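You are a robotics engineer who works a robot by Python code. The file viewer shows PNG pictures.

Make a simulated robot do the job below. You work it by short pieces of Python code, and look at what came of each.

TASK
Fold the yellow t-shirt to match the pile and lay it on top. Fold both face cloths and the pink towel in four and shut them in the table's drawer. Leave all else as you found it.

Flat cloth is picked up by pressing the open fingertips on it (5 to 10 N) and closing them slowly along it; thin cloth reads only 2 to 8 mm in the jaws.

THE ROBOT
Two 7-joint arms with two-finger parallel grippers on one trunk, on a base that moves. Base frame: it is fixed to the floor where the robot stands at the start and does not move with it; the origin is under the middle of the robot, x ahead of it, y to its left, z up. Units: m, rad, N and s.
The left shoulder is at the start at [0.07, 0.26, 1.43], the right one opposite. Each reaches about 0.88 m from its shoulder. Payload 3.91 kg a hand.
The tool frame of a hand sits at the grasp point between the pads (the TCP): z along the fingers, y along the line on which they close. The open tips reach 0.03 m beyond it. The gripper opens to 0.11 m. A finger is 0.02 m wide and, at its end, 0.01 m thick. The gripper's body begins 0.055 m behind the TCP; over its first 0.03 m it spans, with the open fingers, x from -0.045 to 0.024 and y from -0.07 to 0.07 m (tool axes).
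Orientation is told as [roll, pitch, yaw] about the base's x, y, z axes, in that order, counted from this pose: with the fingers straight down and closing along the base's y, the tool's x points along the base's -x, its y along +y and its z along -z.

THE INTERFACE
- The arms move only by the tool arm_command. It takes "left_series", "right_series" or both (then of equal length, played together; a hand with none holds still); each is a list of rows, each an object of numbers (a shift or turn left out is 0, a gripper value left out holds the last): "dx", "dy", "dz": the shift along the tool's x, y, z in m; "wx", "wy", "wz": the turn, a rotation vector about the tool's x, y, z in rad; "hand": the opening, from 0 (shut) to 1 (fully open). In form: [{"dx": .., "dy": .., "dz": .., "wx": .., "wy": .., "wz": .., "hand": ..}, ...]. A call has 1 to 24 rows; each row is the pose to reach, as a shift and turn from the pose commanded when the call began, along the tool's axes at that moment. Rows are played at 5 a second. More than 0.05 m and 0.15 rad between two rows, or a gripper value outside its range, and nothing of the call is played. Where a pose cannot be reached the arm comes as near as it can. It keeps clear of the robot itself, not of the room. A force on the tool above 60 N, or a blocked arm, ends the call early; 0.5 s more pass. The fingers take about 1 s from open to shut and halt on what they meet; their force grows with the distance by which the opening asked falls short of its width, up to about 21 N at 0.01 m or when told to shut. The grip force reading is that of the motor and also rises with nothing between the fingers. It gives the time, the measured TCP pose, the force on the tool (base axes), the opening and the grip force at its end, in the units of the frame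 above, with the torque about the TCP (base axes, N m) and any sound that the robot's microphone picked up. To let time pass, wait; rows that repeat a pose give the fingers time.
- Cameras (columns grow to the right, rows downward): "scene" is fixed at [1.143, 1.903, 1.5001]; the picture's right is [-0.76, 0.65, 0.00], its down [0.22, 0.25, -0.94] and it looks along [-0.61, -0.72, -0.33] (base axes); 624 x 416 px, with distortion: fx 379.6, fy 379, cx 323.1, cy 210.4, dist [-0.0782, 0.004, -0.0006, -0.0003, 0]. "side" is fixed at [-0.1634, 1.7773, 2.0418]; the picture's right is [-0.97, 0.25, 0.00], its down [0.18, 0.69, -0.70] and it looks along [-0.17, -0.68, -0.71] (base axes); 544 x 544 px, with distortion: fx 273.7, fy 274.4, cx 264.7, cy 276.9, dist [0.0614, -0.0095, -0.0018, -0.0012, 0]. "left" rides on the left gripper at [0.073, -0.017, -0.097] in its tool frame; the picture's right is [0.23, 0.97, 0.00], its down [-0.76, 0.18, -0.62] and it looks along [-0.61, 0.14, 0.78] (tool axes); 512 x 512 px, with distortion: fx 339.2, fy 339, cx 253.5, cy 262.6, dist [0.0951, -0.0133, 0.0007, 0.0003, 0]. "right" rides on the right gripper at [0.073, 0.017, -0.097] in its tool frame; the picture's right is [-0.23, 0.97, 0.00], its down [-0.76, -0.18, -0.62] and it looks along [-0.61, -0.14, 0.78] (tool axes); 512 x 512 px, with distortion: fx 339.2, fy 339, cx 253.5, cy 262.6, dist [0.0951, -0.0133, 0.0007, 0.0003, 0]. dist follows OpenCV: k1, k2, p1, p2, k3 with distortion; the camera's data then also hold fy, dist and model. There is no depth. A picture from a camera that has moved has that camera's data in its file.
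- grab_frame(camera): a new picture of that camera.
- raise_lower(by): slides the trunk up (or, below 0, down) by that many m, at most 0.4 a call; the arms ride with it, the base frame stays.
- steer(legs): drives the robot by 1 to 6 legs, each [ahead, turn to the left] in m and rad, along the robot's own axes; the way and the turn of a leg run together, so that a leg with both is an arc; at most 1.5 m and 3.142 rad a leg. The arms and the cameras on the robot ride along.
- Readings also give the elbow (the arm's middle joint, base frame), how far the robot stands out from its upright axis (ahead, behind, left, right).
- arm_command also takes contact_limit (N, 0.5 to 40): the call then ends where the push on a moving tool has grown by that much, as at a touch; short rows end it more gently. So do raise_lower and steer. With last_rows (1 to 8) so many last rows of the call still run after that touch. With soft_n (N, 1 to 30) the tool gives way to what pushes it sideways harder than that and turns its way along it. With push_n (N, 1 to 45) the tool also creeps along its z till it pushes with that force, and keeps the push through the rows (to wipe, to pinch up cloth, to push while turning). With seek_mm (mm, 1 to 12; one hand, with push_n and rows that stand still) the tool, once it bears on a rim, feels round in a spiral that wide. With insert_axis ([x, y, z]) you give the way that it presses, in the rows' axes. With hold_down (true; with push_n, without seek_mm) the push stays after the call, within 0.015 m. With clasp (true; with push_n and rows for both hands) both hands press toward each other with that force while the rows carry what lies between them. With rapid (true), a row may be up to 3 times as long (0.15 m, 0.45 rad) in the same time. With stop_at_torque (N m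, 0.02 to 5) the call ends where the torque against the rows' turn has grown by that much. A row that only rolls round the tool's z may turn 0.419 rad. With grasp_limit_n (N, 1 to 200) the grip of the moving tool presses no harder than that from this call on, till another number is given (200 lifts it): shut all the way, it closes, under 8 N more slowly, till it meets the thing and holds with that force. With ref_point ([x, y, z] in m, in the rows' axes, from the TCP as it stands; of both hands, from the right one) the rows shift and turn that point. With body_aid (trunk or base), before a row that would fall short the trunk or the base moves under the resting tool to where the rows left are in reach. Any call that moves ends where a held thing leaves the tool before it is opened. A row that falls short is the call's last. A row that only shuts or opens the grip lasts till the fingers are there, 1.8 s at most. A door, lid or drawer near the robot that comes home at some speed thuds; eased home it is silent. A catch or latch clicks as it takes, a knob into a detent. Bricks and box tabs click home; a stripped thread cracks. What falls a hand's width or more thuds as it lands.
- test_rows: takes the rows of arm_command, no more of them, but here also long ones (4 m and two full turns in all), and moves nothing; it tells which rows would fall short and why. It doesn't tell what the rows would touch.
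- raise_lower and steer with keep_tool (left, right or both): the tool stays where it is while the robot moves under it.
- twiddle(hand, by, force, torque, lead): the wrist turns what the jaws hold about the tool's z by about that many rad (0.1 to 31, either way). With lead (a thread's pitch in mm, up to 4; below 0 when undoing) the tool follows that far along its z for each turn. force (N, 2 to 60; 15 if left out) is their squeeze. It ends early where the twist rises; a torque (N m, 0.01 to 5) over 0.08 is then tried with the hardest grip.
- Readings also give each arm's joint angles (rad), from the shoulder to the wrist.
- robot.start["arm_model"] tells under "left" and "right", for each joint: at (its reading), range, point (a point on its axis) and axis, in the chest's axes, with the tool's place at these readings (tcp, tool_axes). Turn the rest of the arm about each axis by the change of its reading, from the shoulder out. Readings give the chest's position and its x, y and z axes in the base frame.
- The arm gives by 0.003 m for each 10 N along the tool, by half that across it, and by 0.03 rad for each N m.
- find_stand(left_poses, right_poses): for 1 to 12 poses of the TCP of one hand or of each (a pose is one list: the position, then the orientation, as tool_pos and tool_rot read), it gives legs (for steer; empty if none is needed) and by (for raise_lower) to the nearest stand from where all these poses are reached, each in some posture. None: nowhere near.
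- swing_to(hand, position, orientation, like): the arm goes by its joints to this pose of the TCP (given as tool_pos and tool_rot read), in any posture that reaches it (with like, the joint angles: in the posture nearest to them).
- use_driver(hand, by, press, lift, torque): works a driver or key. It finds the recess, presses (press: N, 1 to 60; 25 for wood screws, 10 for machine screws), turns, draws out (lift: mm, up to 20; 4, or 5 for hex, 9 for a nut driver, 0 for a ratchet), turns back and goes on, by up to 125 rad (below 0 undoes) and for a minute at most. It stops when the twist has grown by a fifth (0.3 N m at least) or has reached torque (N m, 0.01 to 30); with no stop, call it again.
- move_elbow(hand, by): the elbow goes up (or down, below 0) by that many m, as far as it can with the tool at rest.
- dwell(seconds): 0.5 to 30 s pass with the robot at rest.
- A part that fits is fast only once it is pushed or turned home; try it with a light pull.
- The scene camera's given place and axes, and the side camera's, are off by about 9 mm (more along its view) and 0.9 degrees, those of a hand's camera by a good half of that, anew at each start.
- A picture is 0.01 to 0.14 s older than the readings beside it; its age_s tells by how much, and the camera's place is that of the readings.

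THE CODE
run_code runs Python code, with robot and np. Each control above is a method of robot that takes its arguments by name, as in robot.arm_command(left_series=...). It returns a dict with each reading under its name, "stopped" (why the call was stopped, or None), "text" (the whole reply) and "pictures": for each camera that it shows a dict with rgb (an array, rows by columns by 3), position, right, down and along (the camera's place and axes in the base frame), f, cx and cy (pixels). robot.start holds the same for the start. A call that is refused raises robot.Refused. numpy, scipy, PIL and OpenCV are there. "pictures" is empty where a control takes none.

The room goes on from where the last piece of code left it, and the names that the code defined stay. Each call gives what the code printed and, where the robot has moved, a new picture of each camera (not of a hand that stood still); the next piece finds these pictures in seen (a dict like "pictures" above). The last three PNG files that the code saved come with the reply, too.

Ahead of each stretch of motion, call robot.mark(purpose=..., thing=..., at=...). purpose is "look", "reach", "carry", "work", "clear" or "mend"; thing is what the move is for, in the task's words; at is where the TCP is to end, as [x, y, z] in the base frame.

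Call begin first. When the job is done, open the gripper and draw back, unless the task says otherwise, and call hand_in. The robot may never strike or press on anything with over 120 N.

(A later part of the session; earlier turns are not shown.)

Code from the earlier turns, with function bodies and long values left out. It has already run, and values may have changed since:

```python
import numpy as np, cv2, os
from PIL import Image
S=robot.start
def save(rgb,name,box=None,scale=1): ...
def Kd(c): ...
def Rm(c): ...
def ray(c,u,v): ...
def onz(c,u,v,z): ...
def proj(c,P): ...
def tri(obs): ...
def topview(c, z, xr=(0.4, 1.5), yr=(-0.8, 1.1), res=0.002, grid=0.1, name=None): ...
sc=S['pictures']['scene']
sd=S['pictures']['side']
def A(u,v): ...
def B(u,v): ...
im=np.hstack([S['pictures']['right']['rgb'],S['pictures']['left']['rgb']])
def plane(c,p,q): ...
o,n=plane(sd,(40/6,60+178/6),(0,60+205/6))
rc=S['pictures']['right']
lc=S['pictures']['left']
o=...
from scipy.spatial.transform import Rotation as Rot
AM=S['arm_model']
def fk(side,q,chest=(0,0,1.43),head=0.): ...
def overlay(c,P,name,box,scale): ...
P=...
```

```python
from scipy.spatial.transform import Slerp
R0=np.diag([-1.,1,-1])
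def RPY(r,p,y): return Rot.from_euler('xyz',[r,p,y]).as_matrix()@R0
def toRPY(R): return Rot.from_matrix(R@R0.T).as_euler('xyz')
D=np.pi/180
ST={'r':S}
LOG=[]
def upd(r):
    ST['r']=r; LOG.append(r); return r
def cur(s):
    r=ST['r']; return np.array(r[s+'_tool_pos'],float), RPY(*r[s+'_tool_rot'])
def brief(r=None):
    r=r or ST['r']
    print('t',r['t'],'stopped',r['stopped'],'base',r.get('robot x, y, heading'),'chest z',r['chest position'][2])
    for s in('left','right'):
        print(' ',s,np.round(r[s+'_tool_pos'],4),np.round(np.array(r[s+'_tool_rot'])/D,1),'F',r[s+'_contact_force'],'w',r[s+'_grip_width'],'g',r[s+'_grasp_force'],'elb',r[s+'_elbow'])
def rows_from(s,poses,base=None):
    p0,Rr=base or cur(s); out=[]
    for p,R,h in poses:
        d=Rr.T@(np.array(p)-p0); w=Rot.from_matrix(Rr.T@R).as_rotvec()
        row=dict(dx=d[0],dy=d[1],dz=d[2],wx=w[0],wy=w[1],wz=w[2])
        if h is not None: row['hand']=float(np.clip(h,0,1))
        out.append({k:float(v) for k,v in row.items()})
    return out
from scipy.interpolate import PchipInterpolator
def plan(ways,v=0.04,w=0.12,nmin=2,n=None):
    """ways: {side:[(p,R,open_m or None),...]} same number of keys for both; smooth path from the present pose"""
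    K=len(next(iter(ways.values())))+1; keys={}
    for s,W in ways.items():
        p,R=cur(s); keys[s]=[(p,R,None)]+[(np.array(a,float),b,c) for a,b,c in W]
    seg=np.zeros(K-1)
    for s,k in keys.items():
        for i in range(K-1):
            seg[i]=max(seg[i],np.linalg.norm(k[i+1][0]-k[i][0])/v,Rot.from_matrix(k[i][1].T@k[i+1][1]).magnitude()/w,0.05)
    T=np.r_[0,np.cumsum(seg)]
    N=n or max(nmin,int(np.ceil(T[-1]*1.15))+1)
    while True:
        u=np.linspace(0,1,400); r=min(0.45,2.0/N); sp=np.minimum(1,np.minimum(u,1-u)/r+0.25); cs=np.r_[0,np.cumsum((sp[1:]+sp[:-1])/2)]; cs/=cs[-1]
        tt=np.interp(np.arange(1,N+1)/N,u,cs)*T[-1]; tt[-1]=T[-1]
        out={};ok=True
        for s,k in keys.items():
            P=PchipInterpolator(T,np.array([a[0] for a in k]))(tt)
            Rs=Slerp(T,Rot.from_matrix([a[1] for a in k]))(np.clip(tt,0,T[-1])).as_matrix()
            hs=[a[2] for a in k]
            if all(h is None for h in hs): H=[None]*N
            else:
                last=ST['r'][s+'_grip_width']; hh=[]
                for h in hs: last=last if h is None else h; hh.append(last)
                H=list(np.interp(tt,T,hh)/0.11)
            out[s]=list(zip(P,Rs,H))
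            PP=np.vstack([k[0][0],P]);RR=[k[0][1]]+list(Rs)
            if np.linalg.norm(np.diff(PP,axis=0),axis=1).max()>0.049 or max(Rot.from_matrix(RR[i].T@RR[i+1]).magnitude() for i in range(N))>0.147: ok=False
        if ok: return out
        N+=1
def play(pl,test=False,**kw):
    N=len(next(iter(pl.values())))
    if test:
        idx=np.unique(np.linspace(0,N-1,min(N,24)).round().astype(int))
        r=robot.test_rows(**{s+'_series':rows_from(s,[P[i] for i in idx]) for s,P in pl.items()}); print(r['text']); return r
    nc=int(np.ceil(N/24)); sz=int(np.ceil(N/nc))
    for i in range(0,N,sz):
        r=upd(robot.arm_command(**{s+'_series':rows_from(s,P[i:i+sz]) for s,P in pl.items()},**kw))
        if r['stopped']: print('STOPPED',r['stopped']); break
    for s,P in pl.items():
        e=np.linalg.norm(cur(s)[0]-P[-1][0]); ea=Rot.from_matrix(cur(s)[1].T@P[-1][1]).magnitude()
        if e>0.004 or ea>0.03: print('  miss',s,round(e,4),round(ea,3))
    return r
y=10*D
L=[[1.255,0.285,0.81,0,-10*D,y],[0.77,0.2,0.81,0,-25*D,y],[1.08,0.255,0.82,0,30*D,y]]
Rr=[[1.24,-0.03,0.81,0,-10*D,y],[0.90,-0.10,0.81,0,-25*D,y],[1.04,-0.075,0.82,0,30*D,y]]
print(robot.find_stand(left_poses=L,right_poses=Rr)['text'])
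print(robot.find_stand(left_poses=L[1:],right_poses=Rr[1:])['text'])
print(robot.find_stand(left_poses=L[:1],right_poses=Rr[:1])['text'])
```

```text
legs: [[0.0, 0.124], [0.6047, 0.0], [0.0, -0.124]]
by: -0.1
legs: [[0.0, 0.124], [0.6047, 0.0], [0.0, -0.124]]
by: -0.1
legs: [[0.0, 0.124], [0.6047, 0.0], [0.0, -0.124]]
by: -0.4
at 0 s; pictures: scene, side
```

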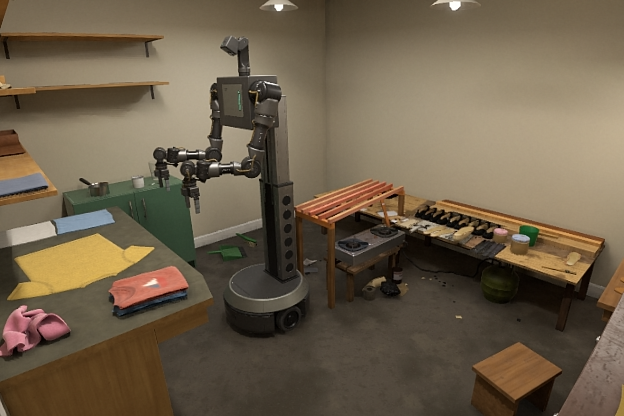

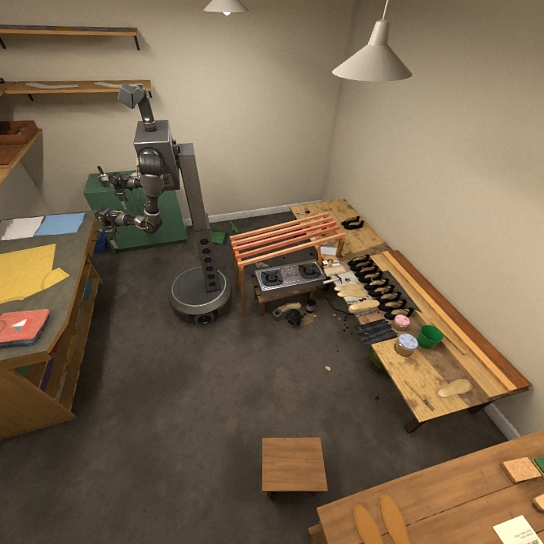

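```python
from scipy.optimize import least_squares
def ik(side,p,R,base,q0=None,wq=0.02):
    m=AM[side];rng=np.array(m['range']);q0=np.array(q0 if q0 is not None else ST['r'][side+'_joint angles'],float)
    q0=np.clip(q0,rng[:,0]+0.021,rng[:,1]-0.021)
    def f(q):
        P,Rt=fk(side,q,(base[0],base[1],base[3]),base[2])
        return np.r_[(P[-1]-p)*10,Rot.from_matrix(Rt.T@R).as_rotvec()*3,wq*(q-q0)]
    r=least_squares(f,q0,bounds=(rng[:,0]+0.02,rng[:,1]-0.02),max_nfev=60)
    P,Rt=fk(side,r.x,(base[0],base[1],base[3]),base[2])
    return r.x,np.linalg.norm(P[-1]-p),Rot.from_matrix(Rt.T@R).magnitude(),P
def shelf_gap(P,zs=1.115):
    g=9
    for a,b,rad in[(1,3,0.06),(3,5,0.048),(5,6,0.045)]:
        for t in np.linspace(0,1,15):
            c=P[a]*(1-t)+P[b]*t
            xe=1.05-0.03*(c[1]-0.46)
            dx=max(0,xe-c[0]);dy=max(0,c[1]-0.47);dz=max(0,zs-c[2],c[2]-1.19)
            g=min(g,np.linalg.norm([dx,dy,dz])-rad)
    return g
for base in[(0.48,0.06,0.17,1.25),(0.52,0.05,0.17,1.28),(0.54,0.05,0.17,1.25)]:
    print(base)
    for s,PP in(('left',L),('right',Rr)):
        for p in PP:
            q,e,ea,P=ik(s,np.array(p[:3]),RPY(*p[3:]),base)
            print('  ',s,p[:3],round(e,3),round(ea,3),q.round(2),'elb',P[3].round(2),'gap',round(shelf_gap(P),3))
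```

```text
(0.48, 0.06, 0.17, 1.25)
   left [1.255, 0.285, 0.81] 0.056 0.097 [ 1.13 -0.21 -0.15  0.18 -0.   -1.05  0.26] elb [0.86 0.3  1.12] gap 0.015
   left [0.77, 0.2, 0.81] 0.0 0.0 [ 0.09  0.33 -0.96  2.26 -0.45 -1.82  1.44] elb [0.54 0.43 0.89] gap 0.343
   left [1.08, 0.255, 0.82] 0.022 0.047 [ 1.1  -0.24  0.01  0.18 -0.   -1.76  0.24] elb [0.86 0.3  1.11] gap 0.029
   right [1.24, -0.03, 0.81] 0.0 0.0 [ 0.96 -0.07 -0.02  0.51  0.13 -1.29 -0.07] elb [ 0.91 -0.1   1.06] gap 0.039
   right [0.9, -0.1, 0.81] 0.0 0.0 [-0.21  0.1  -0.15  2.25 -0.13 -1.6   0.31] elb [ 0.55 -0.23  0.87] gap 0.232
   right [1.04, -0.075, 0.82] 0.012 0.0 [ 1.05  0.05  0.41  0.05 -1.44 -1.99  1.37] elb [ 0.93 -0.16  1.09] gap 0.039
(0.52, 0.05, 0.17, 1.28)
   left [1.255, 0.285, 0.81] 0.035 0.06 [ 1.07 -0.2  -0.16  0.18 -0.   -1.04  0.26] elb [0.89 0.3  1.13] gap 0.001
   left [0.77, 0.2, 0.81] 0.0 0.0 [ 0.12  0.43 -1.11  2.25 -0.58 -1.76  1.74] elb [0.58 0.46 0.93] gap 0.342
   left [1.08, 0.255, 0.82] 0.004 0.008 [ 1.03 -0.22 -0.    0.19 -0.   -1.74  0.23] elb [0.89 0.29 1.12] gap 0.021
   right [1.24, -0.03, 0.81] 0.0 0.0 [ 0.78 -0.09 -0.07  0.77  0.19 -1.38 -0.08] elb [ 0.91 -0.11  1.03] gap 0.052
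   right [0.9, -0.1, 0.81] 0.0 0.001 [-0.21  0.39 -0.45  2.24 -0.16 -1.49  0.75] elb [ 0.61 -0.33  0.93] gap 0.232
   right [1.04, -0.075, 0.82] 0.021 0.044 [ 0.99  0.03  0.32  0.05 -1.45 -1.9   1.4 ] elb [ 0.96 -0.16  1.1 ] gap 0.024
(0.54, 0.05, 0.17, 1.25)
   left [1.255, 0.285, 0.81] 0.012 0.021 [ 1.11 -0.2  -0.15  0.19 -0.   -1.11  0.26] elb [0.92 0.3  1.11] gap 0.004
   left [0.77, 0.2, 0.81] 0.0 0.0 [-0.04  0.37 -0.94  2.37 -0.68 -1.86  1.64] elb [0.55 0.43 0.89] gap 0.343
   left [1.08, 0.255, 0.82] 0.0 0.0 [ 0.96 -0.26 -0.32  0.38  0.81 -1.99 -0.48] elb [0.89 0.27 1.07] gap 0.044
   right [1.24, -0.03, 0.81] 0.0 0.0 [ 0.7  -0.08 -0.12  1.02  0.2  -1.55 -0.06] elb [ 0.91 -0.12  0.98] gap 0.07
   right [0.9, -0.1, 0.81] 0.0 0.0 [-0.33  0.11 -0.12  2.36 -0.53 -1.59  0.68] elb [ 0.57 -0.25  0.88] gap 0.232
   right [1.04, -0.075, 0.82] 0.052 0.051 [ 0.99 -0.2  -0.42  0.05  1.45 -1.99 -1.24] elb [ 0.96 -0.05  1.07] gap 0.041
at 0 s; pictures: none, as the robot has not moved
```

```python
for ah,z,pt in[(0.36,1.05,-8),(0.34,1.05,-12),(0.38,1.08,-10)]:
    pl=plan({'left':[((ah,0.17,z),RPY(0,pt*D,0),None)],'right':[((ah,-0.19,z),RPY(0,pt*D,0),None)]})
    print(ah,z,pt,len(pl['left']));play(pl,test=True)
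    print(ik('left',np.array((ah,0.17,z)),RPY(0,pt*D,0),(0,0,0,1.43))[0].round(2))
```

```text
0.36 1.05 -8 9
left hand would fall short: row 6, 7, 8, 9 (row 6: joint 6 at its end (1 is at the shoulder); short by 0.012 m and 0.0 rad; another posture of the arm reaches the last pose; with body_aid the robot looks for a place from which the rows are in reach)
right hand would fall short: row 2, 3, 4, 5, 6, 7, 8, 9 (row 2: the arm would meet the robot's body; short by 0.031 m and 0.017 rad; another posture of the arm reaches the last pose; with body_aid the robot looks for a place from which the rows are in reach)
[-0.08  0.08 -0.35  2.3  -0.01 -1.99  0.37]
0.34 1.05 -12 9
left hand would fall short: row 7, 8, 9 (row 7: joint 6 at its end (1 is at the shoulder); short by 0.017 m and 0.017 rad; another posture of the arm reaches the last pose; with body_aid the robot looks for a place from which the rows are in reach)
right hand would fall short: row 2, 3, 4, 5, 6, 7, 8, 9 (row 2: the arm would meet the robot's body; short by 0.032 m and 0.017 rad; another posture of the arm reaches the last pose; with body_aid the robot looks for a place from which the rows are in reach)
[-0.19 -0.38  0.13  2.4  -0.7  -1.99  0.37]
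0.38 1.08 -10 9
left hand would fall short: row 6, 7, 8, 9 (row 6: joint 6 at its end (1 is at the shoulder); short by 0.029 m and 0.017 rad; another posture of the arm reaches the last pose; with body_aid the robot looks for a place from which the rows are in reach)
right hand would fall short: row 2, 3, 4, 5, 6, 7, 8, 9 (row 2: the arm would meet the robot's body; short by 0.033 m and 0.017 rad; another posture of the arm reaches the last pose; with body_aid the robot looks for a place from which the rows are in reach)
[-0.08 -0.38  0.15  2.34 -0.66 -1.99  0.33]
at 0 s; pictures: scene, side
```

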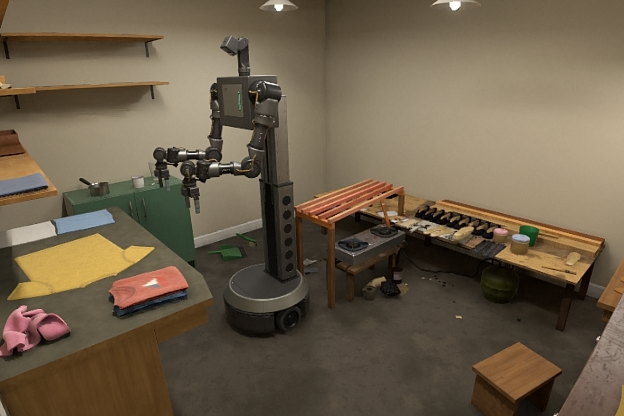

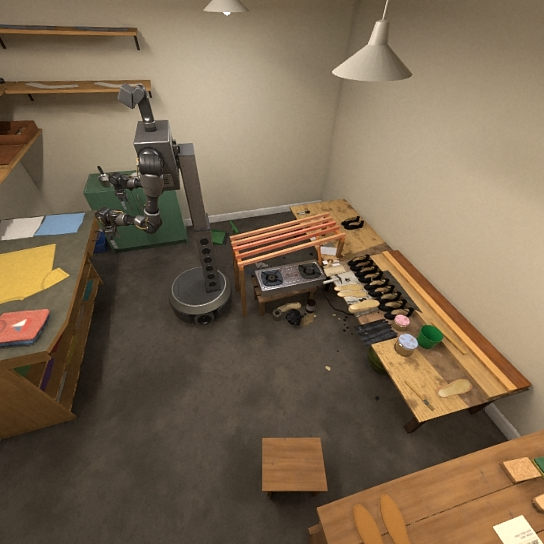

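```python
for ah,z,pt,yr in[(0.42,1.02,-20,-0.22),(0.45,1.04,-20,-0.2),(0.45,1.02,-15,-0.2),(0.48,1.06,-20,-0.2)]:
    pl=plan({'left':[((ah,0.17,z),RPY(0,pt*D,0),None)],'right':[((ah,yr,z),RPY(0,pt*D,0),None)]})
    print(ah,z,pt,len(pl['left']));play(pl,test=True)
```

```text
0.42 1.02 -20 8
right hand would fall short: row 2, 3, 4, 5, 6, 7, 8 (row 2: the arm would meet the robot's body; short by 0.019 m and 0.035 rad; another posture of the arm reaches the last pose; with body_aid the robot looks for a place from which the rows are in reach)
0.45 1.04 -20 8
right hand would fall short: row 2, 3, 4, 5, 6, 7, 8 (row 2: the arm would meet the robot's body; short by 0.022 m and 0.035 rad; another posture of the arm reaches the last pose; with body_aid the robot looks for a place from which the rows are in reach)
0.45 1.02 -15 8
right hand would fall short: row 2, 3, 4, 5, 6, 7, 8 (row 2: the arm would meet the robot's body; short by 0.021 m and 0.017 rad; another posture of the arm reaches the last pose; with body_aid the robot looks for a place from which the rows are in reach)
0.48 1.06 -20 9
right hand would fall short: row 2, 3, 4, 5, 6, 7, 8, 9 (row 2: the arm would meet the robot's body; short by 0.02 m and 0.035 rad; the last pose is in reach with the trunk moved by -0.05 m; with body_aid the robot looks for a place from which the rows are in reach)
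at 0 s; pictures: scene, side
```

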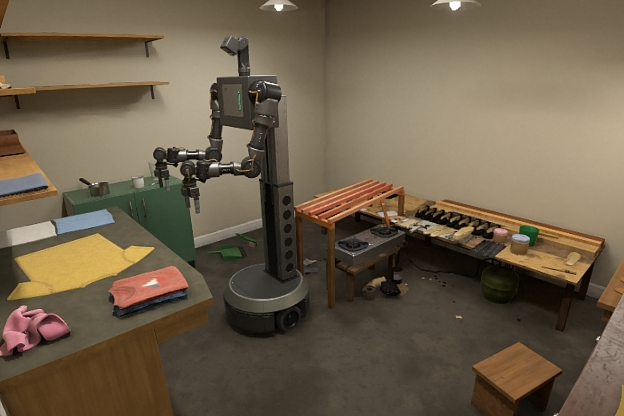

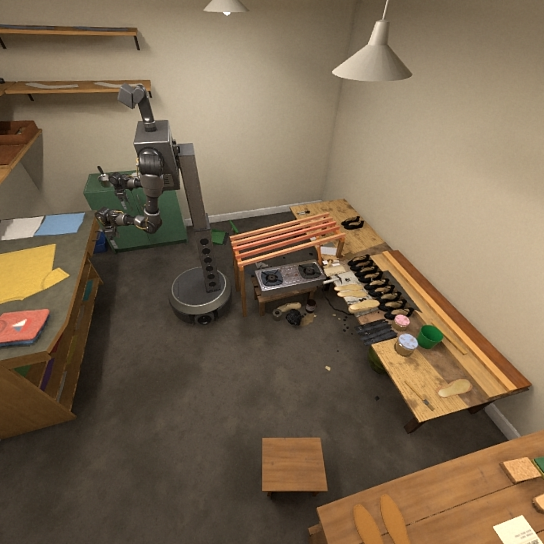

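```python
p0,_=cur('right')
for name,W in {'y only':[((0.433,-0.2,0.902),RPY(0,0,0),None)],
 'pitch only':[(p0,RPY(0,-25*D,0),None)],
 'up only':[((0.433,-0.395,1.02),RPY(0,0,0),None)],
 'pitch first':[((0.45,-0.34,0.93),RPY(0,-20*D,0),None),((0.45,-0.2,1.03),RPY(0,-25*D,0),None)],
 'pos pitch':[(p0,RPY(0,25*D,0),None)],
 'fwd':[((0.55,-0.2,0.95),RPY(0,-10*D,0),None)]}.items():
    pl=plan({'right':W});print(name,len(pl['right']));play(pl,test=True)
```

```text
y only 7
every row is in reach
pitch only 6
right hand would fall short: row 5 (row 5: the arm would meet the robot's body; short by 0.0 m and 0.052 rad; another posture of the arm reaches the last pose; with body_aid the robot looks for a place from which the rows are in reach)
up only 5
right hand would fall short: row 1, 2, 3, 4, 5 (row 1: the arm would meet the robot's body; short by 0.015 m and 0.0 rad; another posture of the arm reaches the last pose; with body_aid the robot looks for a place from which the rows are in reach)
pitch first 10
every row is in reach
pos pitch 6
right hand would fall short: row 2, 3, 4, 5, 6 (row 2: the arm would meet the robot's body; short by 0.0 m and 0.122 rad; another posture of the arm reaches the last pose; with body_aid the robot looks for a place from which the rows are in reach)
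fwd 8
every row is in reach
at 0 s; pictures: scene, side
```

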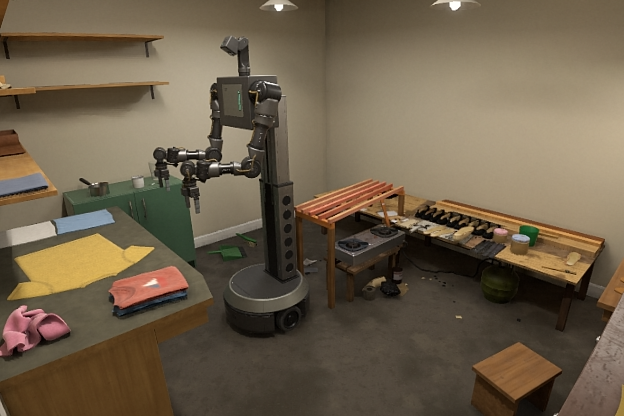

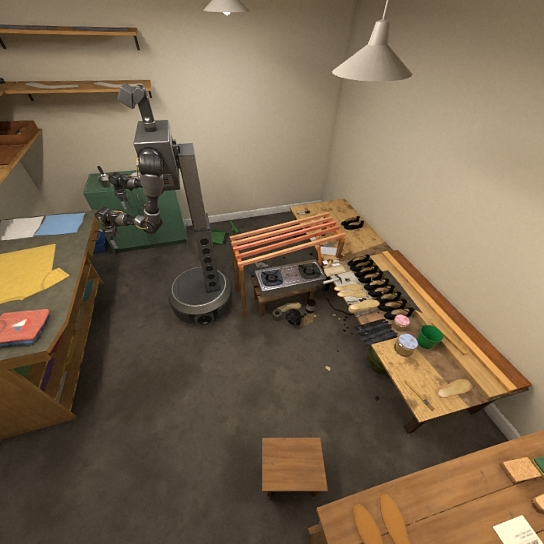

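```python
pl=plan({'left':[((0.45,0.11,0.925),RPY(0,-17*D,0),None),((0.44,0.17,1.03),RPY(0,-25*D,0),None)],
 'right':[((0.45,-0.34,0.93),RPY(0,-18*D,0),None),((0.44,-0.2,1.03),RPY(0,-25*D,0),None)]})
t=play(pl,test=True)
if 'every row' in t['text']:
    robot.mark(purpose='reach',thing='yellow t-shirt',at=[0.64,0.23,1.03])
    play(pl); brief()
    r=upd(robot.steer(legs=[[0.22,0.15]])); brief()
    print(r['pictures'].keys())
```

```text
every row is in reach
t 2.4 stopped None base [-0.0018, -0.0007, 0.001] chest z 1.4299
  left [0.4398 0.1698 1.0306] [  0.2 -24.9  -0.2] F [0.2, -1.7, -1.0] w 0.11 g 0.0 elb [0.13, 0.323, 1.0601]
  right [ 0.4394 -0.1999  1.0297] [ -0.2 -25.1   0. ] F [0.0, 0.2, 0.4] w 0.11 g 0.1 elb [0.107, -0.309, 1.055]
t 4.2 stopped None base [0.2164, 0.0169, 0.148] chest z 1.43
  left [0.6269 0.2464 1.0313] [  0.2 -25.    8. ] F [0.0, -1.9, -0.8] w 0.11 g 0.0 elb [0.301, 0.354, 1.06]
  right [ 0.6799 -0.1197  1.0309] [ -0.1 -25.2   8.2] F [-0.3, 0.4, 0.6] w 0.11 g 0.0 elb [0.369, -0.274, 1.055]
dict_keys([])
at 4 s; pictures: scene, right, left, side
```

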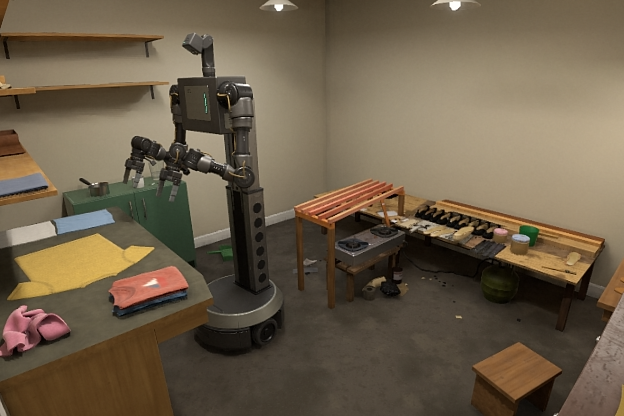

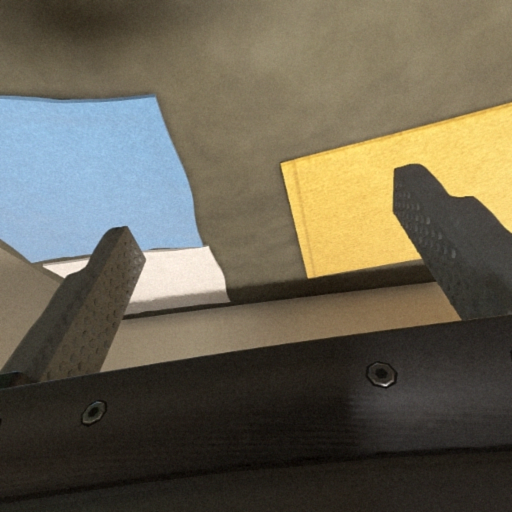

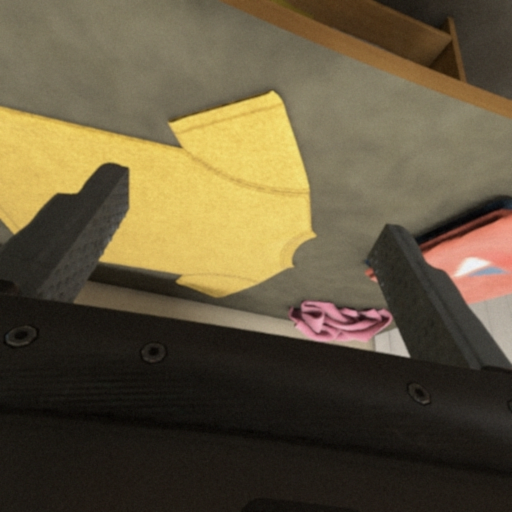

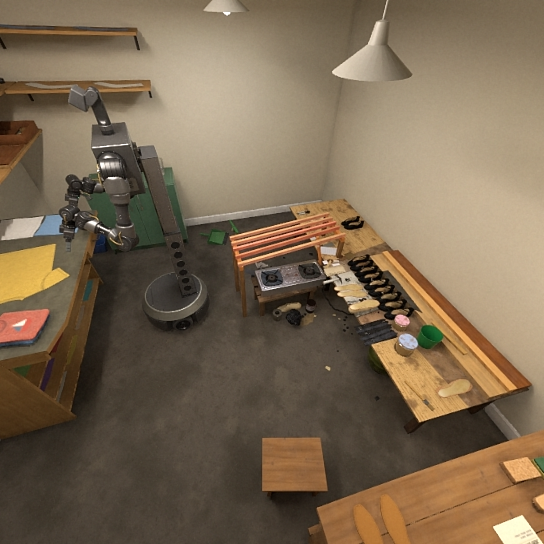

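```python
V1=dict(seen); V0=S['pictures']; RV1=ST['r']
save(V1['left']['rgb'],'a.png',(0,0,512,384),2.5)
save(V1['right']['rgb'],'b.png',(0,0,512,384),2.5)
P=[]
for s in('left','right'):
    p,R=cur(s);P+=[p-R[:,2]*0.19]+[p+R@[0,y,0.03] for y in(-.06,.06)]
overlay(V1['scene'],P,'c.png',(110,120,230,220),8)
print(np.round(P,3))
```

```text
[[ 0.548  0.234  1.204]
 [ 0.648  0.189  1.004]
 [ 0.631  0.308  1.004]
 [ 0.6   -0.131  1.203]
 [ 0.701 -0.177  1.004]
 [ 0.684 -0.059  1.004]]
at 4 s; pictures: a.png, b.png, c.png
```

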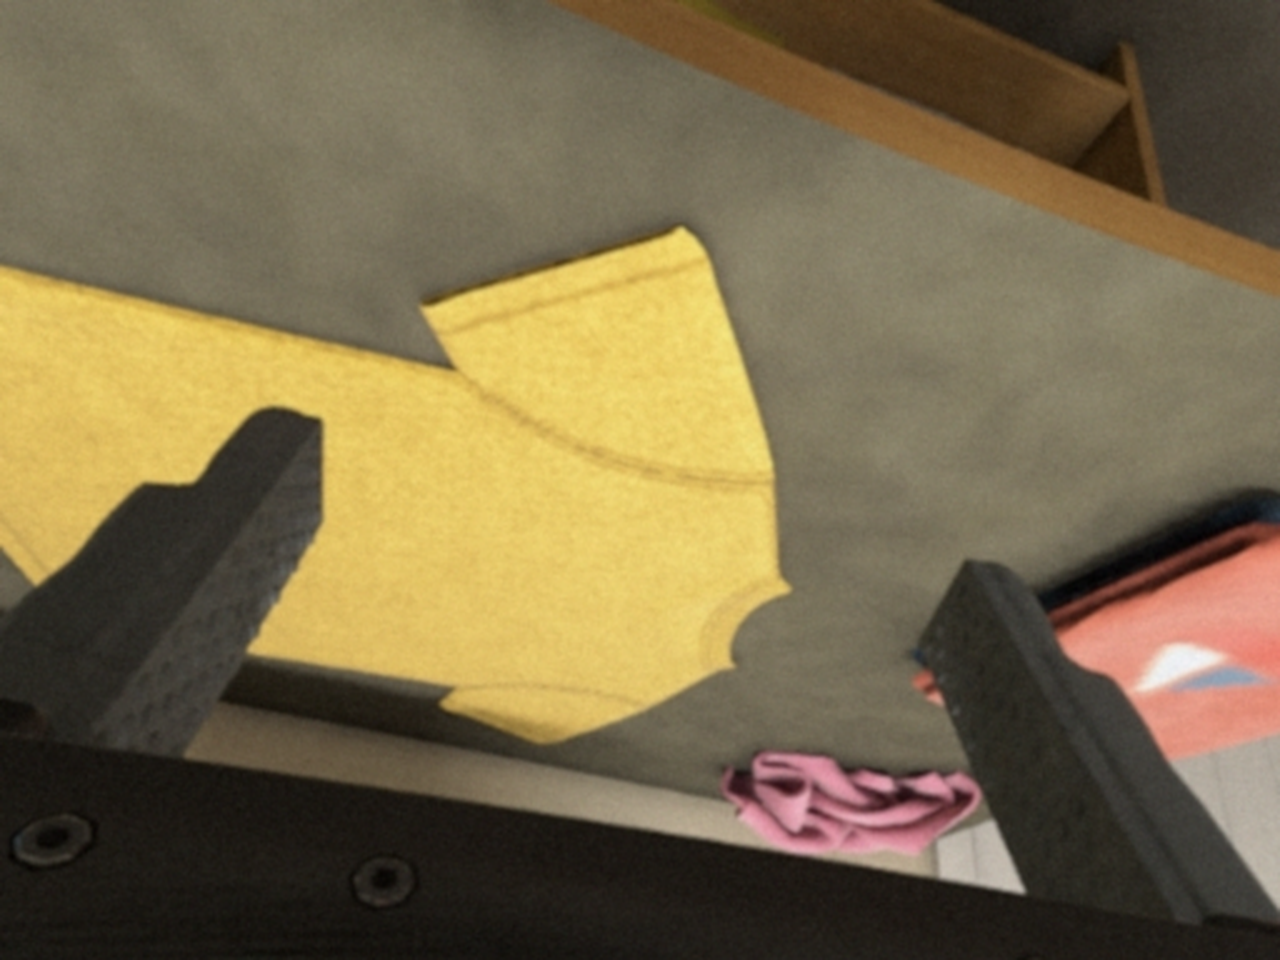

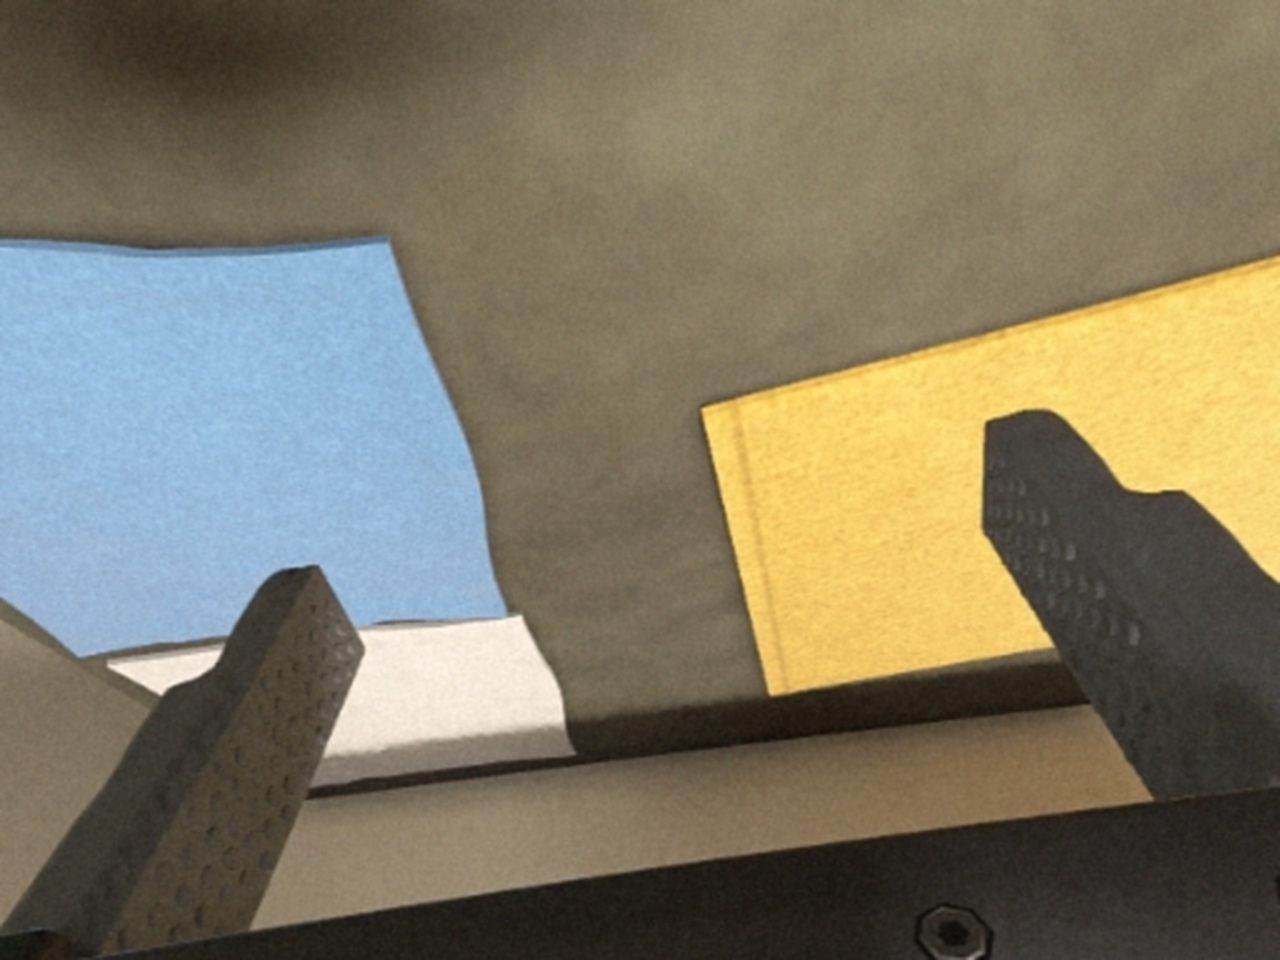

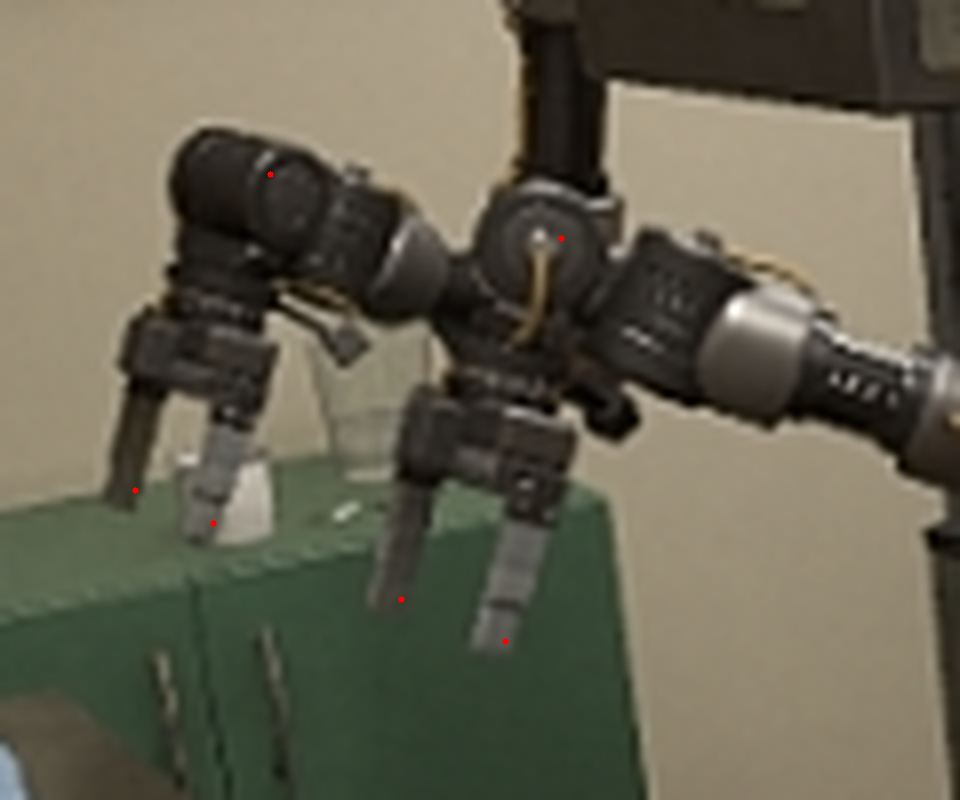

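```python
CAL={k:np.zeros(6) for k in('scene','side','left','right')}
def fix(c,name,cal=None):
    x=(cal or CAL)[name]; R=Rm(c); d=dict(c)
    U,_,Vt=np.linalg.svd(R);R=U@Vt
    d['position']=np.array(c['position'])+R.T@x[:3]
    R2=Rot.from_rotvec(x[3:]).as_matrix()@R
    d['right'],d['down'],d['along']=R2; return d
def z25(u,v): return (u/2.5-0.3,v/2.5-0.3)
a=lambda u,v:('scene',sc,A(u,v)[1:]); b=lambda u,v:('side',sd,B(u,v)[1:])
l=lambda u,v:('left',V1['left'],z25(u,v)); r_=lambda u,v:('right',V1['right'],z25(u,v))
OBS={ # name:(on table?, observations)
'hemN':(1,[a(392,293),b(222,256),r_(701,408)]),
'hemF':(1,[a(57,393),r_(772,696)]),
'tipN':(1,[a(619,351),b(279,381),l(683,226)]),
'lowN':(1,[a(527,342),b(236,350),l(421,306)]),
'pitN':(1,[a(497,359),b(209,361),l(457,371)]),
'neckN':(1,[a(468,460),b(92,478),l(792,590)]),
'neckF':(1,[a(333,511),l(736,667)]),
'tipF':(1,[a(27,559),l(543,744)]),
'lowF':(1,[a(76,492),l(439,706)]),
'blueNL':(1,[a(461,247),b(308,209),r_(389,238)]),
'blueFL':(1,[a(229,297),b(136,222),r_(506,617)]),
'blueFR':(1,[a(214,240),b(180,144),r_(78,657)]),
'blueNR':(1,[a(424,196),b(340,131)]),
'bot2':(0,[('left',lc,(1512/1.6-512,387/1.6)),b(305,948),l(1126,43)]),
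'bot1':(0,[('right',rc,(423/1.6,347/1.6)),('left',lc,(877/1.6-512,268/1.6)),b(414,415)]),
'box':(0,[('scene',sc,(70/5-.4,60+348/5-.4)),('side',sd,(198/6-.4,60+365/6-.4))]),
'cab':(0,[('scene',sc,(367/5-.4,60+725/5-.4)),('side',sd,(500/6-.4,60+798/6-.4))]),
'tc':(1,[a(851,548),b(188,684)]),
}
KNOWN=[]
def tp(r,s,v): return np.array(r[s+'_tool_pos'])+RPY(*r[s+'_tool_rot'])@np.array(v)
for s,y,uv in[('left',.06,(346,860)),('left',-.06,(292,826)),('right',.06,(174,725)),('right',-.06,(130,703))]:
    KNOWN.append(('scene',sc,tp(S,s,[0,y,.03]),(140+uv[0]/6-.5,70+uv[1]/6-.5),0.7))
for s,y,uv in[('left',.06,(492,653)),('left',-.06,(384,611)),('right',.06,(198,541)),('right',-.06,(120,506))]:
    KNOWN.append(('scene',sc,tp(RV1,s,[0,y,.03]),(110+uv[0]/8-.5,120+uv[1]/8-.5),0.7))
for s,y,uv in[('left',-.06,(292,946)),('right',-.06,(364,636))]:
    KNOWN.append(('side',sd,tp(S,s,[0,y,.03]),(80+uv[0]/8-.5,130+uv[1]/8-.5),0.8))
FT=[('left',(1,-1),(322,420)),('left',(-1,-1),(323,520)),('left',(1,1),(968,561)),('left',(-1,1),(920,640)),
    ('right',(1,-1),(318,567)),('right',(-1,-1),(364,650)),('right',(1,1),(986,422)),('right',(-1,1),(983,528))]
def BA(zprior=(0.78,0.02),verbose=True):
    names=list(OBS);cams=list(CAL)
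    P0=[tri([(c,*uv) for _,c,uv in OBS[n][1]])[0] for n in names]
    x0=np.r_[np.concatenate([CAL[k] for k in cams]),zprior[0],0.009,0.03,np.ravel(P0)]
    def f(x):
        cal={k:x[6*i:6*i+6] for i,k in enumerate(cams)};zt,fw,fz=x[24:27];P=x[27:].reshape(-1,3);res=[]
        for k in cams:
            sg=1 if k in('scene','side') else 0.55
            res+=list(cal[k][:3]/(0.007*sg))+list(cal[k][3:]/(0.010*sg))
        res+=[(zt-zprior[0])/zprior[1],(fw-0.009)/0.002,(fz-0.03)/0.002]
        for n,p in zip(names,P):
            if OBS[n][0]: res.append((p[2]-zt-0.003)/0.002)
            for k,c,uv in OBS[n][1]: res+=list((proj(fix(c,k,cal),p)[0]-uv)/(0.7 if k in('scene','side') else 1.5))
        for k,c,p,uv,sg in KNOWN: res+=list((proj(fix(c,k,cal),p)[0]-uv)/sg)
        for k,(sx,sy),uv in FT: res+=list((proj(fix(V1[k],k,cal),tp(RV1,k,[sx*fw,sy*0.055,fz]))[0]-z25(*uv))/2.0)
        return np.array(res)
    r=least_squares(f,x0,loss='soft_l1',x_scale=0.01)
    for i,k in enumerate(cams): CAL[k]=r.x[6*i:6*i+6]
    PT=dict(zip(names,r.x[27:].reshape(-1,3)))
    if verbose:
        print('rms',np.sqrt(np.mean(r.fun**2)),'max',np.abs(r.fun).max(),'zt,fw,fz',r.x[24:27].round(4))
        for k in cams: print(k,(CAL[k][:3]*1000).round(1),(CAL[k][3:]/D).round(2))
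        for n in names: print(n,PT[n].round(3))
    return PT,r.x[24]
PT,ZT=BA()
scf,sdf=fix(sc,'scene'),fix(sd,'side')
o,n=plane(sdf,(245/6-.4,60+415/6-.4),(0,60+705/6-.4))
for uv in [(288/5-.4,60+652/5-.4),(100/5-.4,60+410/5-.4)]:
    o2,r=ray(scf,*uv);t=(o-o2)@n/(r@n);print('shelf top edge',o2+t*r)
```

```text
rms 1.4040613986379769 max 13.780763279288806 zt,fw,fz [0.8006 0.0092 0.03  ]
scene [ 1.9 -2.8  1.7] [ 0.07 -0.16 -0.57]
side [-2.5 -2.9 -9.1] [-0.01  0.18  0.37]
left [-2.5 -0.2 -2.7] [-0.07  0.22  0.07]
right [-1.9 -2.7  2.5] [ 0.    0.04 -0.15]
hemN [ 0.883 -0.081  0.803]
hemF [ 1.241 -0.019  0.804]
tipN [0.724 0.275 0.803]
lowN [0.8   0.189 0.805]
pitN [0.834 0.208 0.803]
neckN [0.921 0.432 0.804]
neckF [1.043 0.452 0.803]
tipF [1.281 0.365 0.803]
lowF [1.237 0.258 0.804]
blueNL [ 0.777 -0.194  0.804]
blueFL [ 1.05  -0.209  0.804]
blueFR [ 1.041 -0.475  0.803]
blueNR [ 0.768 -0.465  0.804]
bot2 [0.912 0.811 0.008]
bot1 [ 0.946 -0.478  0.002]
box [ 1.109 -1.279  1.235]
cab [ 0.887 -0.928  0.742]
tc [0.704 0.82  0.803]
shelf top edge [1.04894256 0.49136523 1.18006766]
shelf top edge [ 1.0935439  -1.14336818  1.1642254 ]
at 4 s; pictures: none, as the robot has not moved
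```

```python
def TV(views,name,z=None,xr=(0.6,1.4),yr=(-0.55,0.9),res=0.0016,stack='v',grid=0.1,src=None):
    src=src or seen
    ims=[topview(fix(src[k],k),ZT+0.003 if z is None else z,xr,yr,res,grid) for k in views]
    Image.fromarray(np.vstack(ims) if stack=='v' else np.hstack(ims)).save(name)
TV(['scene','left','right'],'a.png')
print('pile',tri([(scf,*A(695,424)[1:]),(sdf,*B(194,516)[1:])]),tri([(scf,*A(620,474)[1:]),(sdf,*B(106,557)[1:])]))
TV(['scene','side'],'b.png',z=0.838,xr=(0.65,1.1),yr=(0.45,0.85),res=0.0007,stack='h',grid=0.05)
save(sc['rgb'],'c.png',(95,255,200,330),10)
```

```text
pile (array([0.74278041, 0.5733687 , 0.83760912]), [0.0004, 0.0004]) (array([0.82947281, 0.61967261, 0.83588553]), [0.0008, 0.0008])
at 4 s; pictures: a.png, b.png, c.png
```

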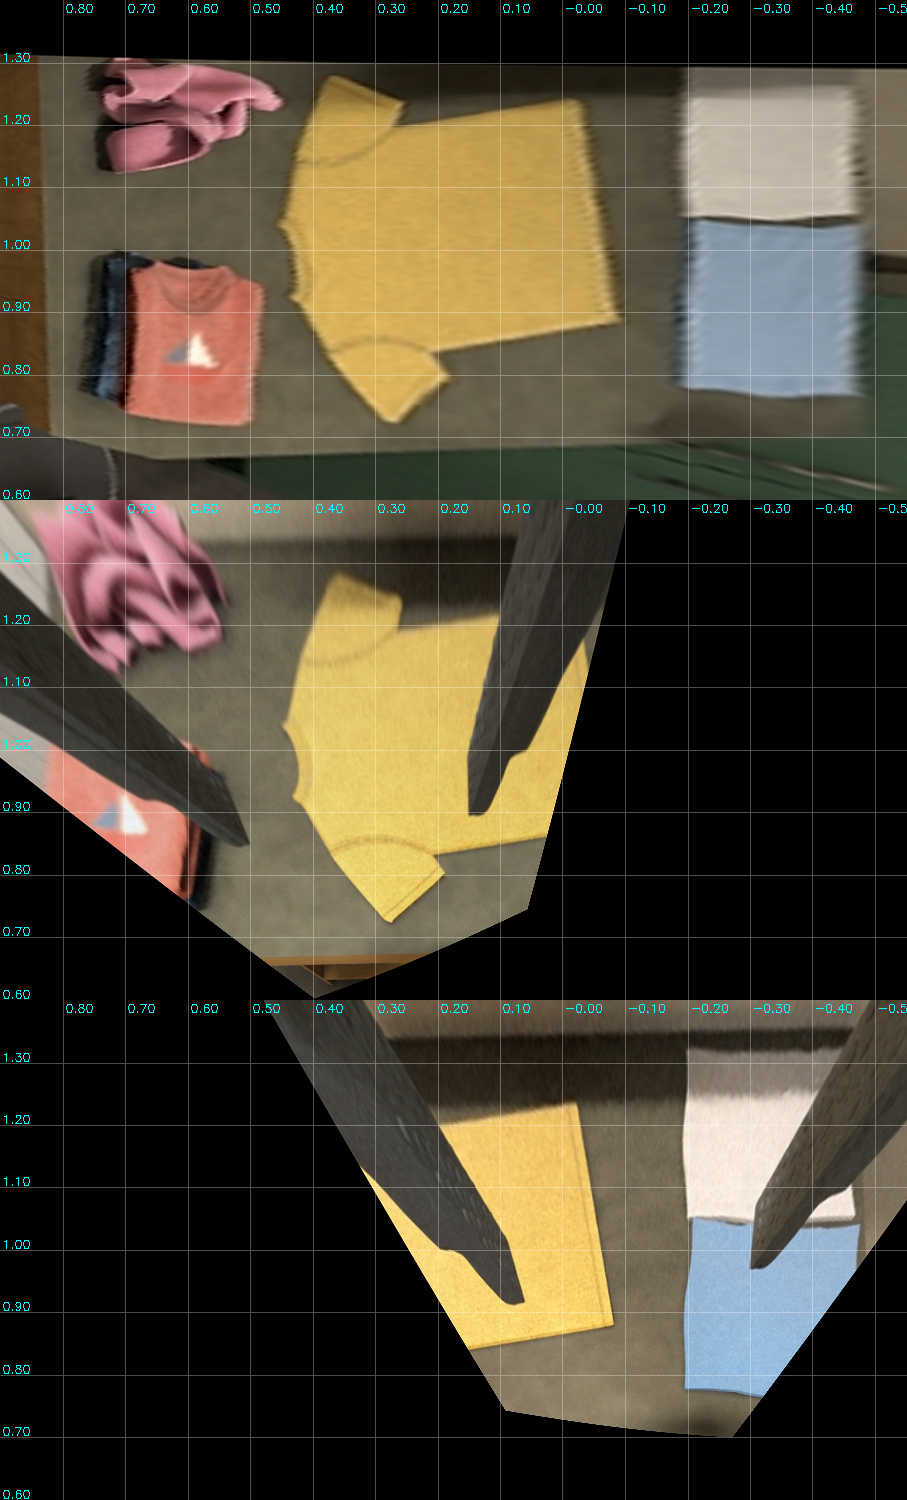

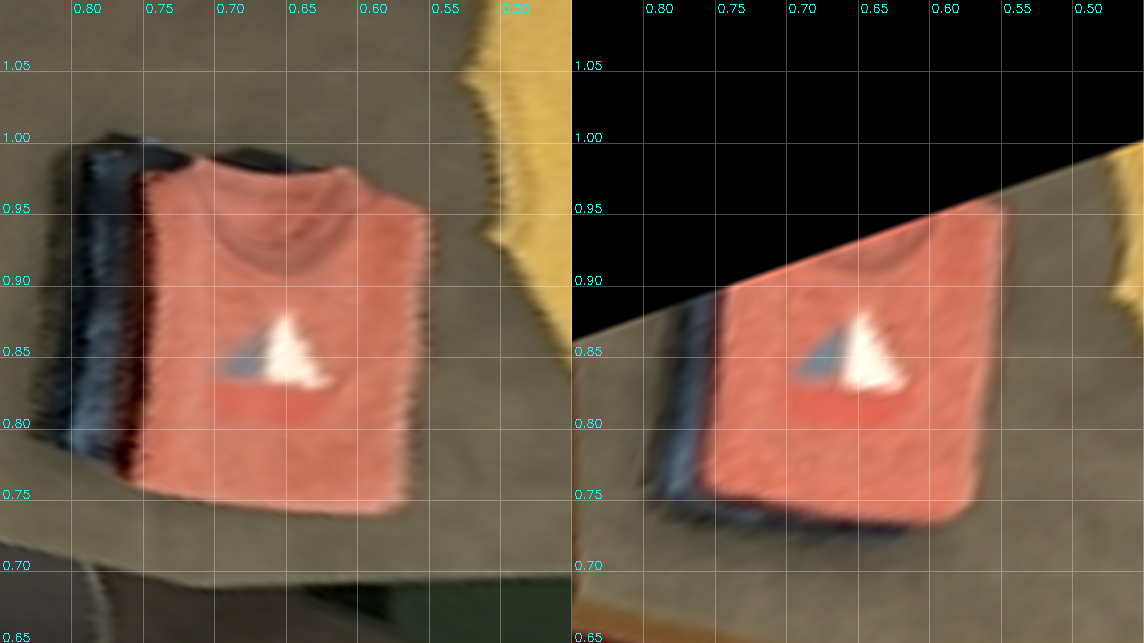

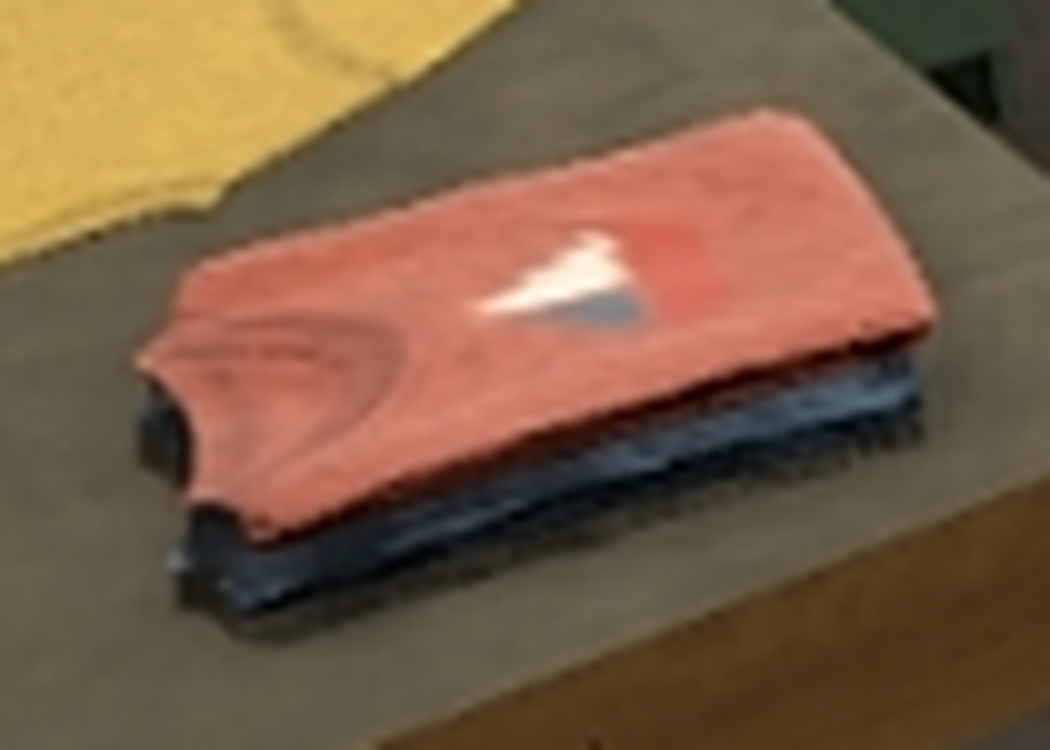

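```python
def tcp_for(c,R):
    """TCP such that the lowest edge of the fingertips is at point c"""
    zt=R[:,2]; xt=R[:,0]
    return np.array(c,float)-0.03*zt-np.clip(-xt[2]/0.15,-1,1)*0.008*xt
def tip_of(s):
    p,R=cur(s); return p-tcp_for([0,0,0],R)
O=np.array([1.0605,-0.05]); th=9.05*D
def sh(n,a,h=0,O_=None,th_=None):
    o=O if O_ is None else O_; t=th if th_ is None else th_
    return np.array([o[0]+n*np.cos(t)-a*np.sin(t),o[1]+n*np.sin(t)+a*np.cos(t),ZT+h])
base=(0.43,0.049,0.148,1.34)
for s,a_,pts in(('left',0.362,[(-.255,0,-20),(-.415,.02,-20),(-.257,.13,0),(-.105,.015,15),(.095,0,-10),(-.06,.1,-25),(-.21,.015,-40)]),
                ('right',0.035,[(-.168,0,-20),(-.328,.02,-20),(-.257,.06,0),(-.19,.015,15),(.008,0,-10),(-.06,.05,-25),(-.13,.015,-40)])):
    q=None
    for n_,h,pt in pts:
        R=RPY(0,pt*D,th);p=tcp_for(sh(n_,a_,h),R);q,e,ea,P=ik(s,p,R,base,q)
        print(s,p.round(3),pt,round(e,3),q.round(2),'elb',P[3].round(2),'gap',round(shelf_gap(P,1.145),3))
```

```text
left [0.749 0.267 0.831] -20 0.0 [-0.06  0.42 -0.77  2.09  0.07 -1.52  0.79] elb [0.44 0.45 0.99] gap 0.347
left [0.591 0.242 0.851] -20 0.0 [ 0.03  0.63 -1.2   2.35 -0.75 -1.7   2.03] elb [0.45 0.52 1.02] gap 0.493
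left [0.75  0.267 0.961] 0 0.033 [ 0.82  0.57 -1.93  2.43  1.45 -1.99  0.5 ] elb [0.67 0.53 1.1 ] gap 0.318
left [0.9   0.291 0.847] 15 0.005 [ 0.4  -0.1  -0.15  1.33  0.04 -1.99  0.15] elb [0.64 0.3  1.01] gap 0.111
left [1.1   0.323 0.831] -10 0.0 [ 0.89 -0.11 -0.12  0.41  0.01 -1.14  0.16] elb [0.78 0.32 1.13] gap 0.066
left [0.939 0.297 0.931] -25 0.0 [ 0.26  0.08 -0.36  1.86  0.04 -1.67  0.34] elb [0.58 0.35 0.98] gap 0.15
left [0.783 0.272 0.844] -40 0.0 [-0.09  0.31 -0.95  2.03  1.12 -1.04 -0.14] elb [0.43 0.41 0.97] gap 0.365
right [ 0.886 -0.042  0.831] -20 0.0 [ 0.03  0.18 -0.51  1.88  0.04 -1.51  0.49] elb [ 0.58 -0.25  0.97] gap 0.23
right [ 0.728 -0.067  0.851] -20 0.0 [-0.03  0.55 -0.93  2.26 -0.3  -1.6   1.33] elb [ 0.57 -0.37  1.  ] gap 0.37
right [ 0.801 -0.056  0.891] 0 0.012 [-0.08  0.03 -0.35  2.11  0.   -1.99  0.34] elb [ 0.54 -0.2   0.96] gap 0.233
right [ 0.867 -0.045  0.847] 15 0.023 [ 0.16 -0.09 -0.2   1.61 -0.   -1.99  0.21] elb [ 0.62 -0.15  0.97] gap 0.157
right [ 1.066 -0.014  0.831] -10 0.0 [ 0.52 -0.08 -0.21  1.12  0.01 -1.47  0.21] elb [ 0.74 -0.13  1.03] gap 0.082
right [ 0.99  -0.026  0.881] -25 0.0 [ 0.24  0.08 -0.41  1.72  0.08 -1.51  0.33] elb [ 0.65 -0.2   0.98] gap 0.131
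right [ 0.914 -0.038  0.844] -40 0.0 [ 0.03  0.24 -0.77  1.87  0.72 -1.11  0.08] elb [ 0.58 -0.26  0.97] gap 0.264
at 4 s; pictures: none, as the robot has not moved
```

```python
robot.mark(purpose='reach',thing='yellow t-shirt',at=[0.75,0.267,0.84])
r=upd(robot.steer(legs=[[0.19,0.0]])); brief()
V2={k:robot.grab_frame(camera=k)['pictures'][k] for k in('left','right')}; RV2=ST['r']
TV(['left','right'],'a.png',src=V2)
Rp=RPY(0,-25*D,th)
pl=plan({'left':[(tcp_for(sh(-.255,.362,.03),Rp),Rp,0.05)],'right':[(tcp_for(sh(-.168,.038,.03),Rp),Rp,0.055)]})
t=play(pl,test=True)
if 'every row' in t['text']:
    play(pl);brief()
```

```text
t 6.2 stopped None base [0.4046, 0.0438, 0.15] chest z 1.4299
  left [0.8185 0.2764 1.0288] [  0.2 -24.8   8.2] F [1.0, -1.5, -0.8] w 0.11 g 0.1 elb [0.487, 0.382, 1.06]
  right [ 0.8727 -0.0898  1.0286] [ -0.2 -24.9   8.4] F [0.1, 0.5, 0.4] w 0.11 g 0.0 elb [0.558, -0.246, 1.055]
every row is in reach
t 8.0 stopped None base [0.4044, 0.0438, 0.15] chest z 1.4299
  left [0.7439 0.2663 0.8621] [  0.3 -25.1   9.2] F [0.5, -1.5, -0.9] w 0.0505 g 0.1 elb [0.467, 0.484, 1.093]
  right [ 0.8815 -0.0401  0.8621] [  0.3 -25.3   9.1] F [-0.4, 0.4, 0.3] w 0.0547 g 0.0 elb [0.582, -0.272, 1.063]
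at 8 s; pictures: scene, right, left, side, a.png
```

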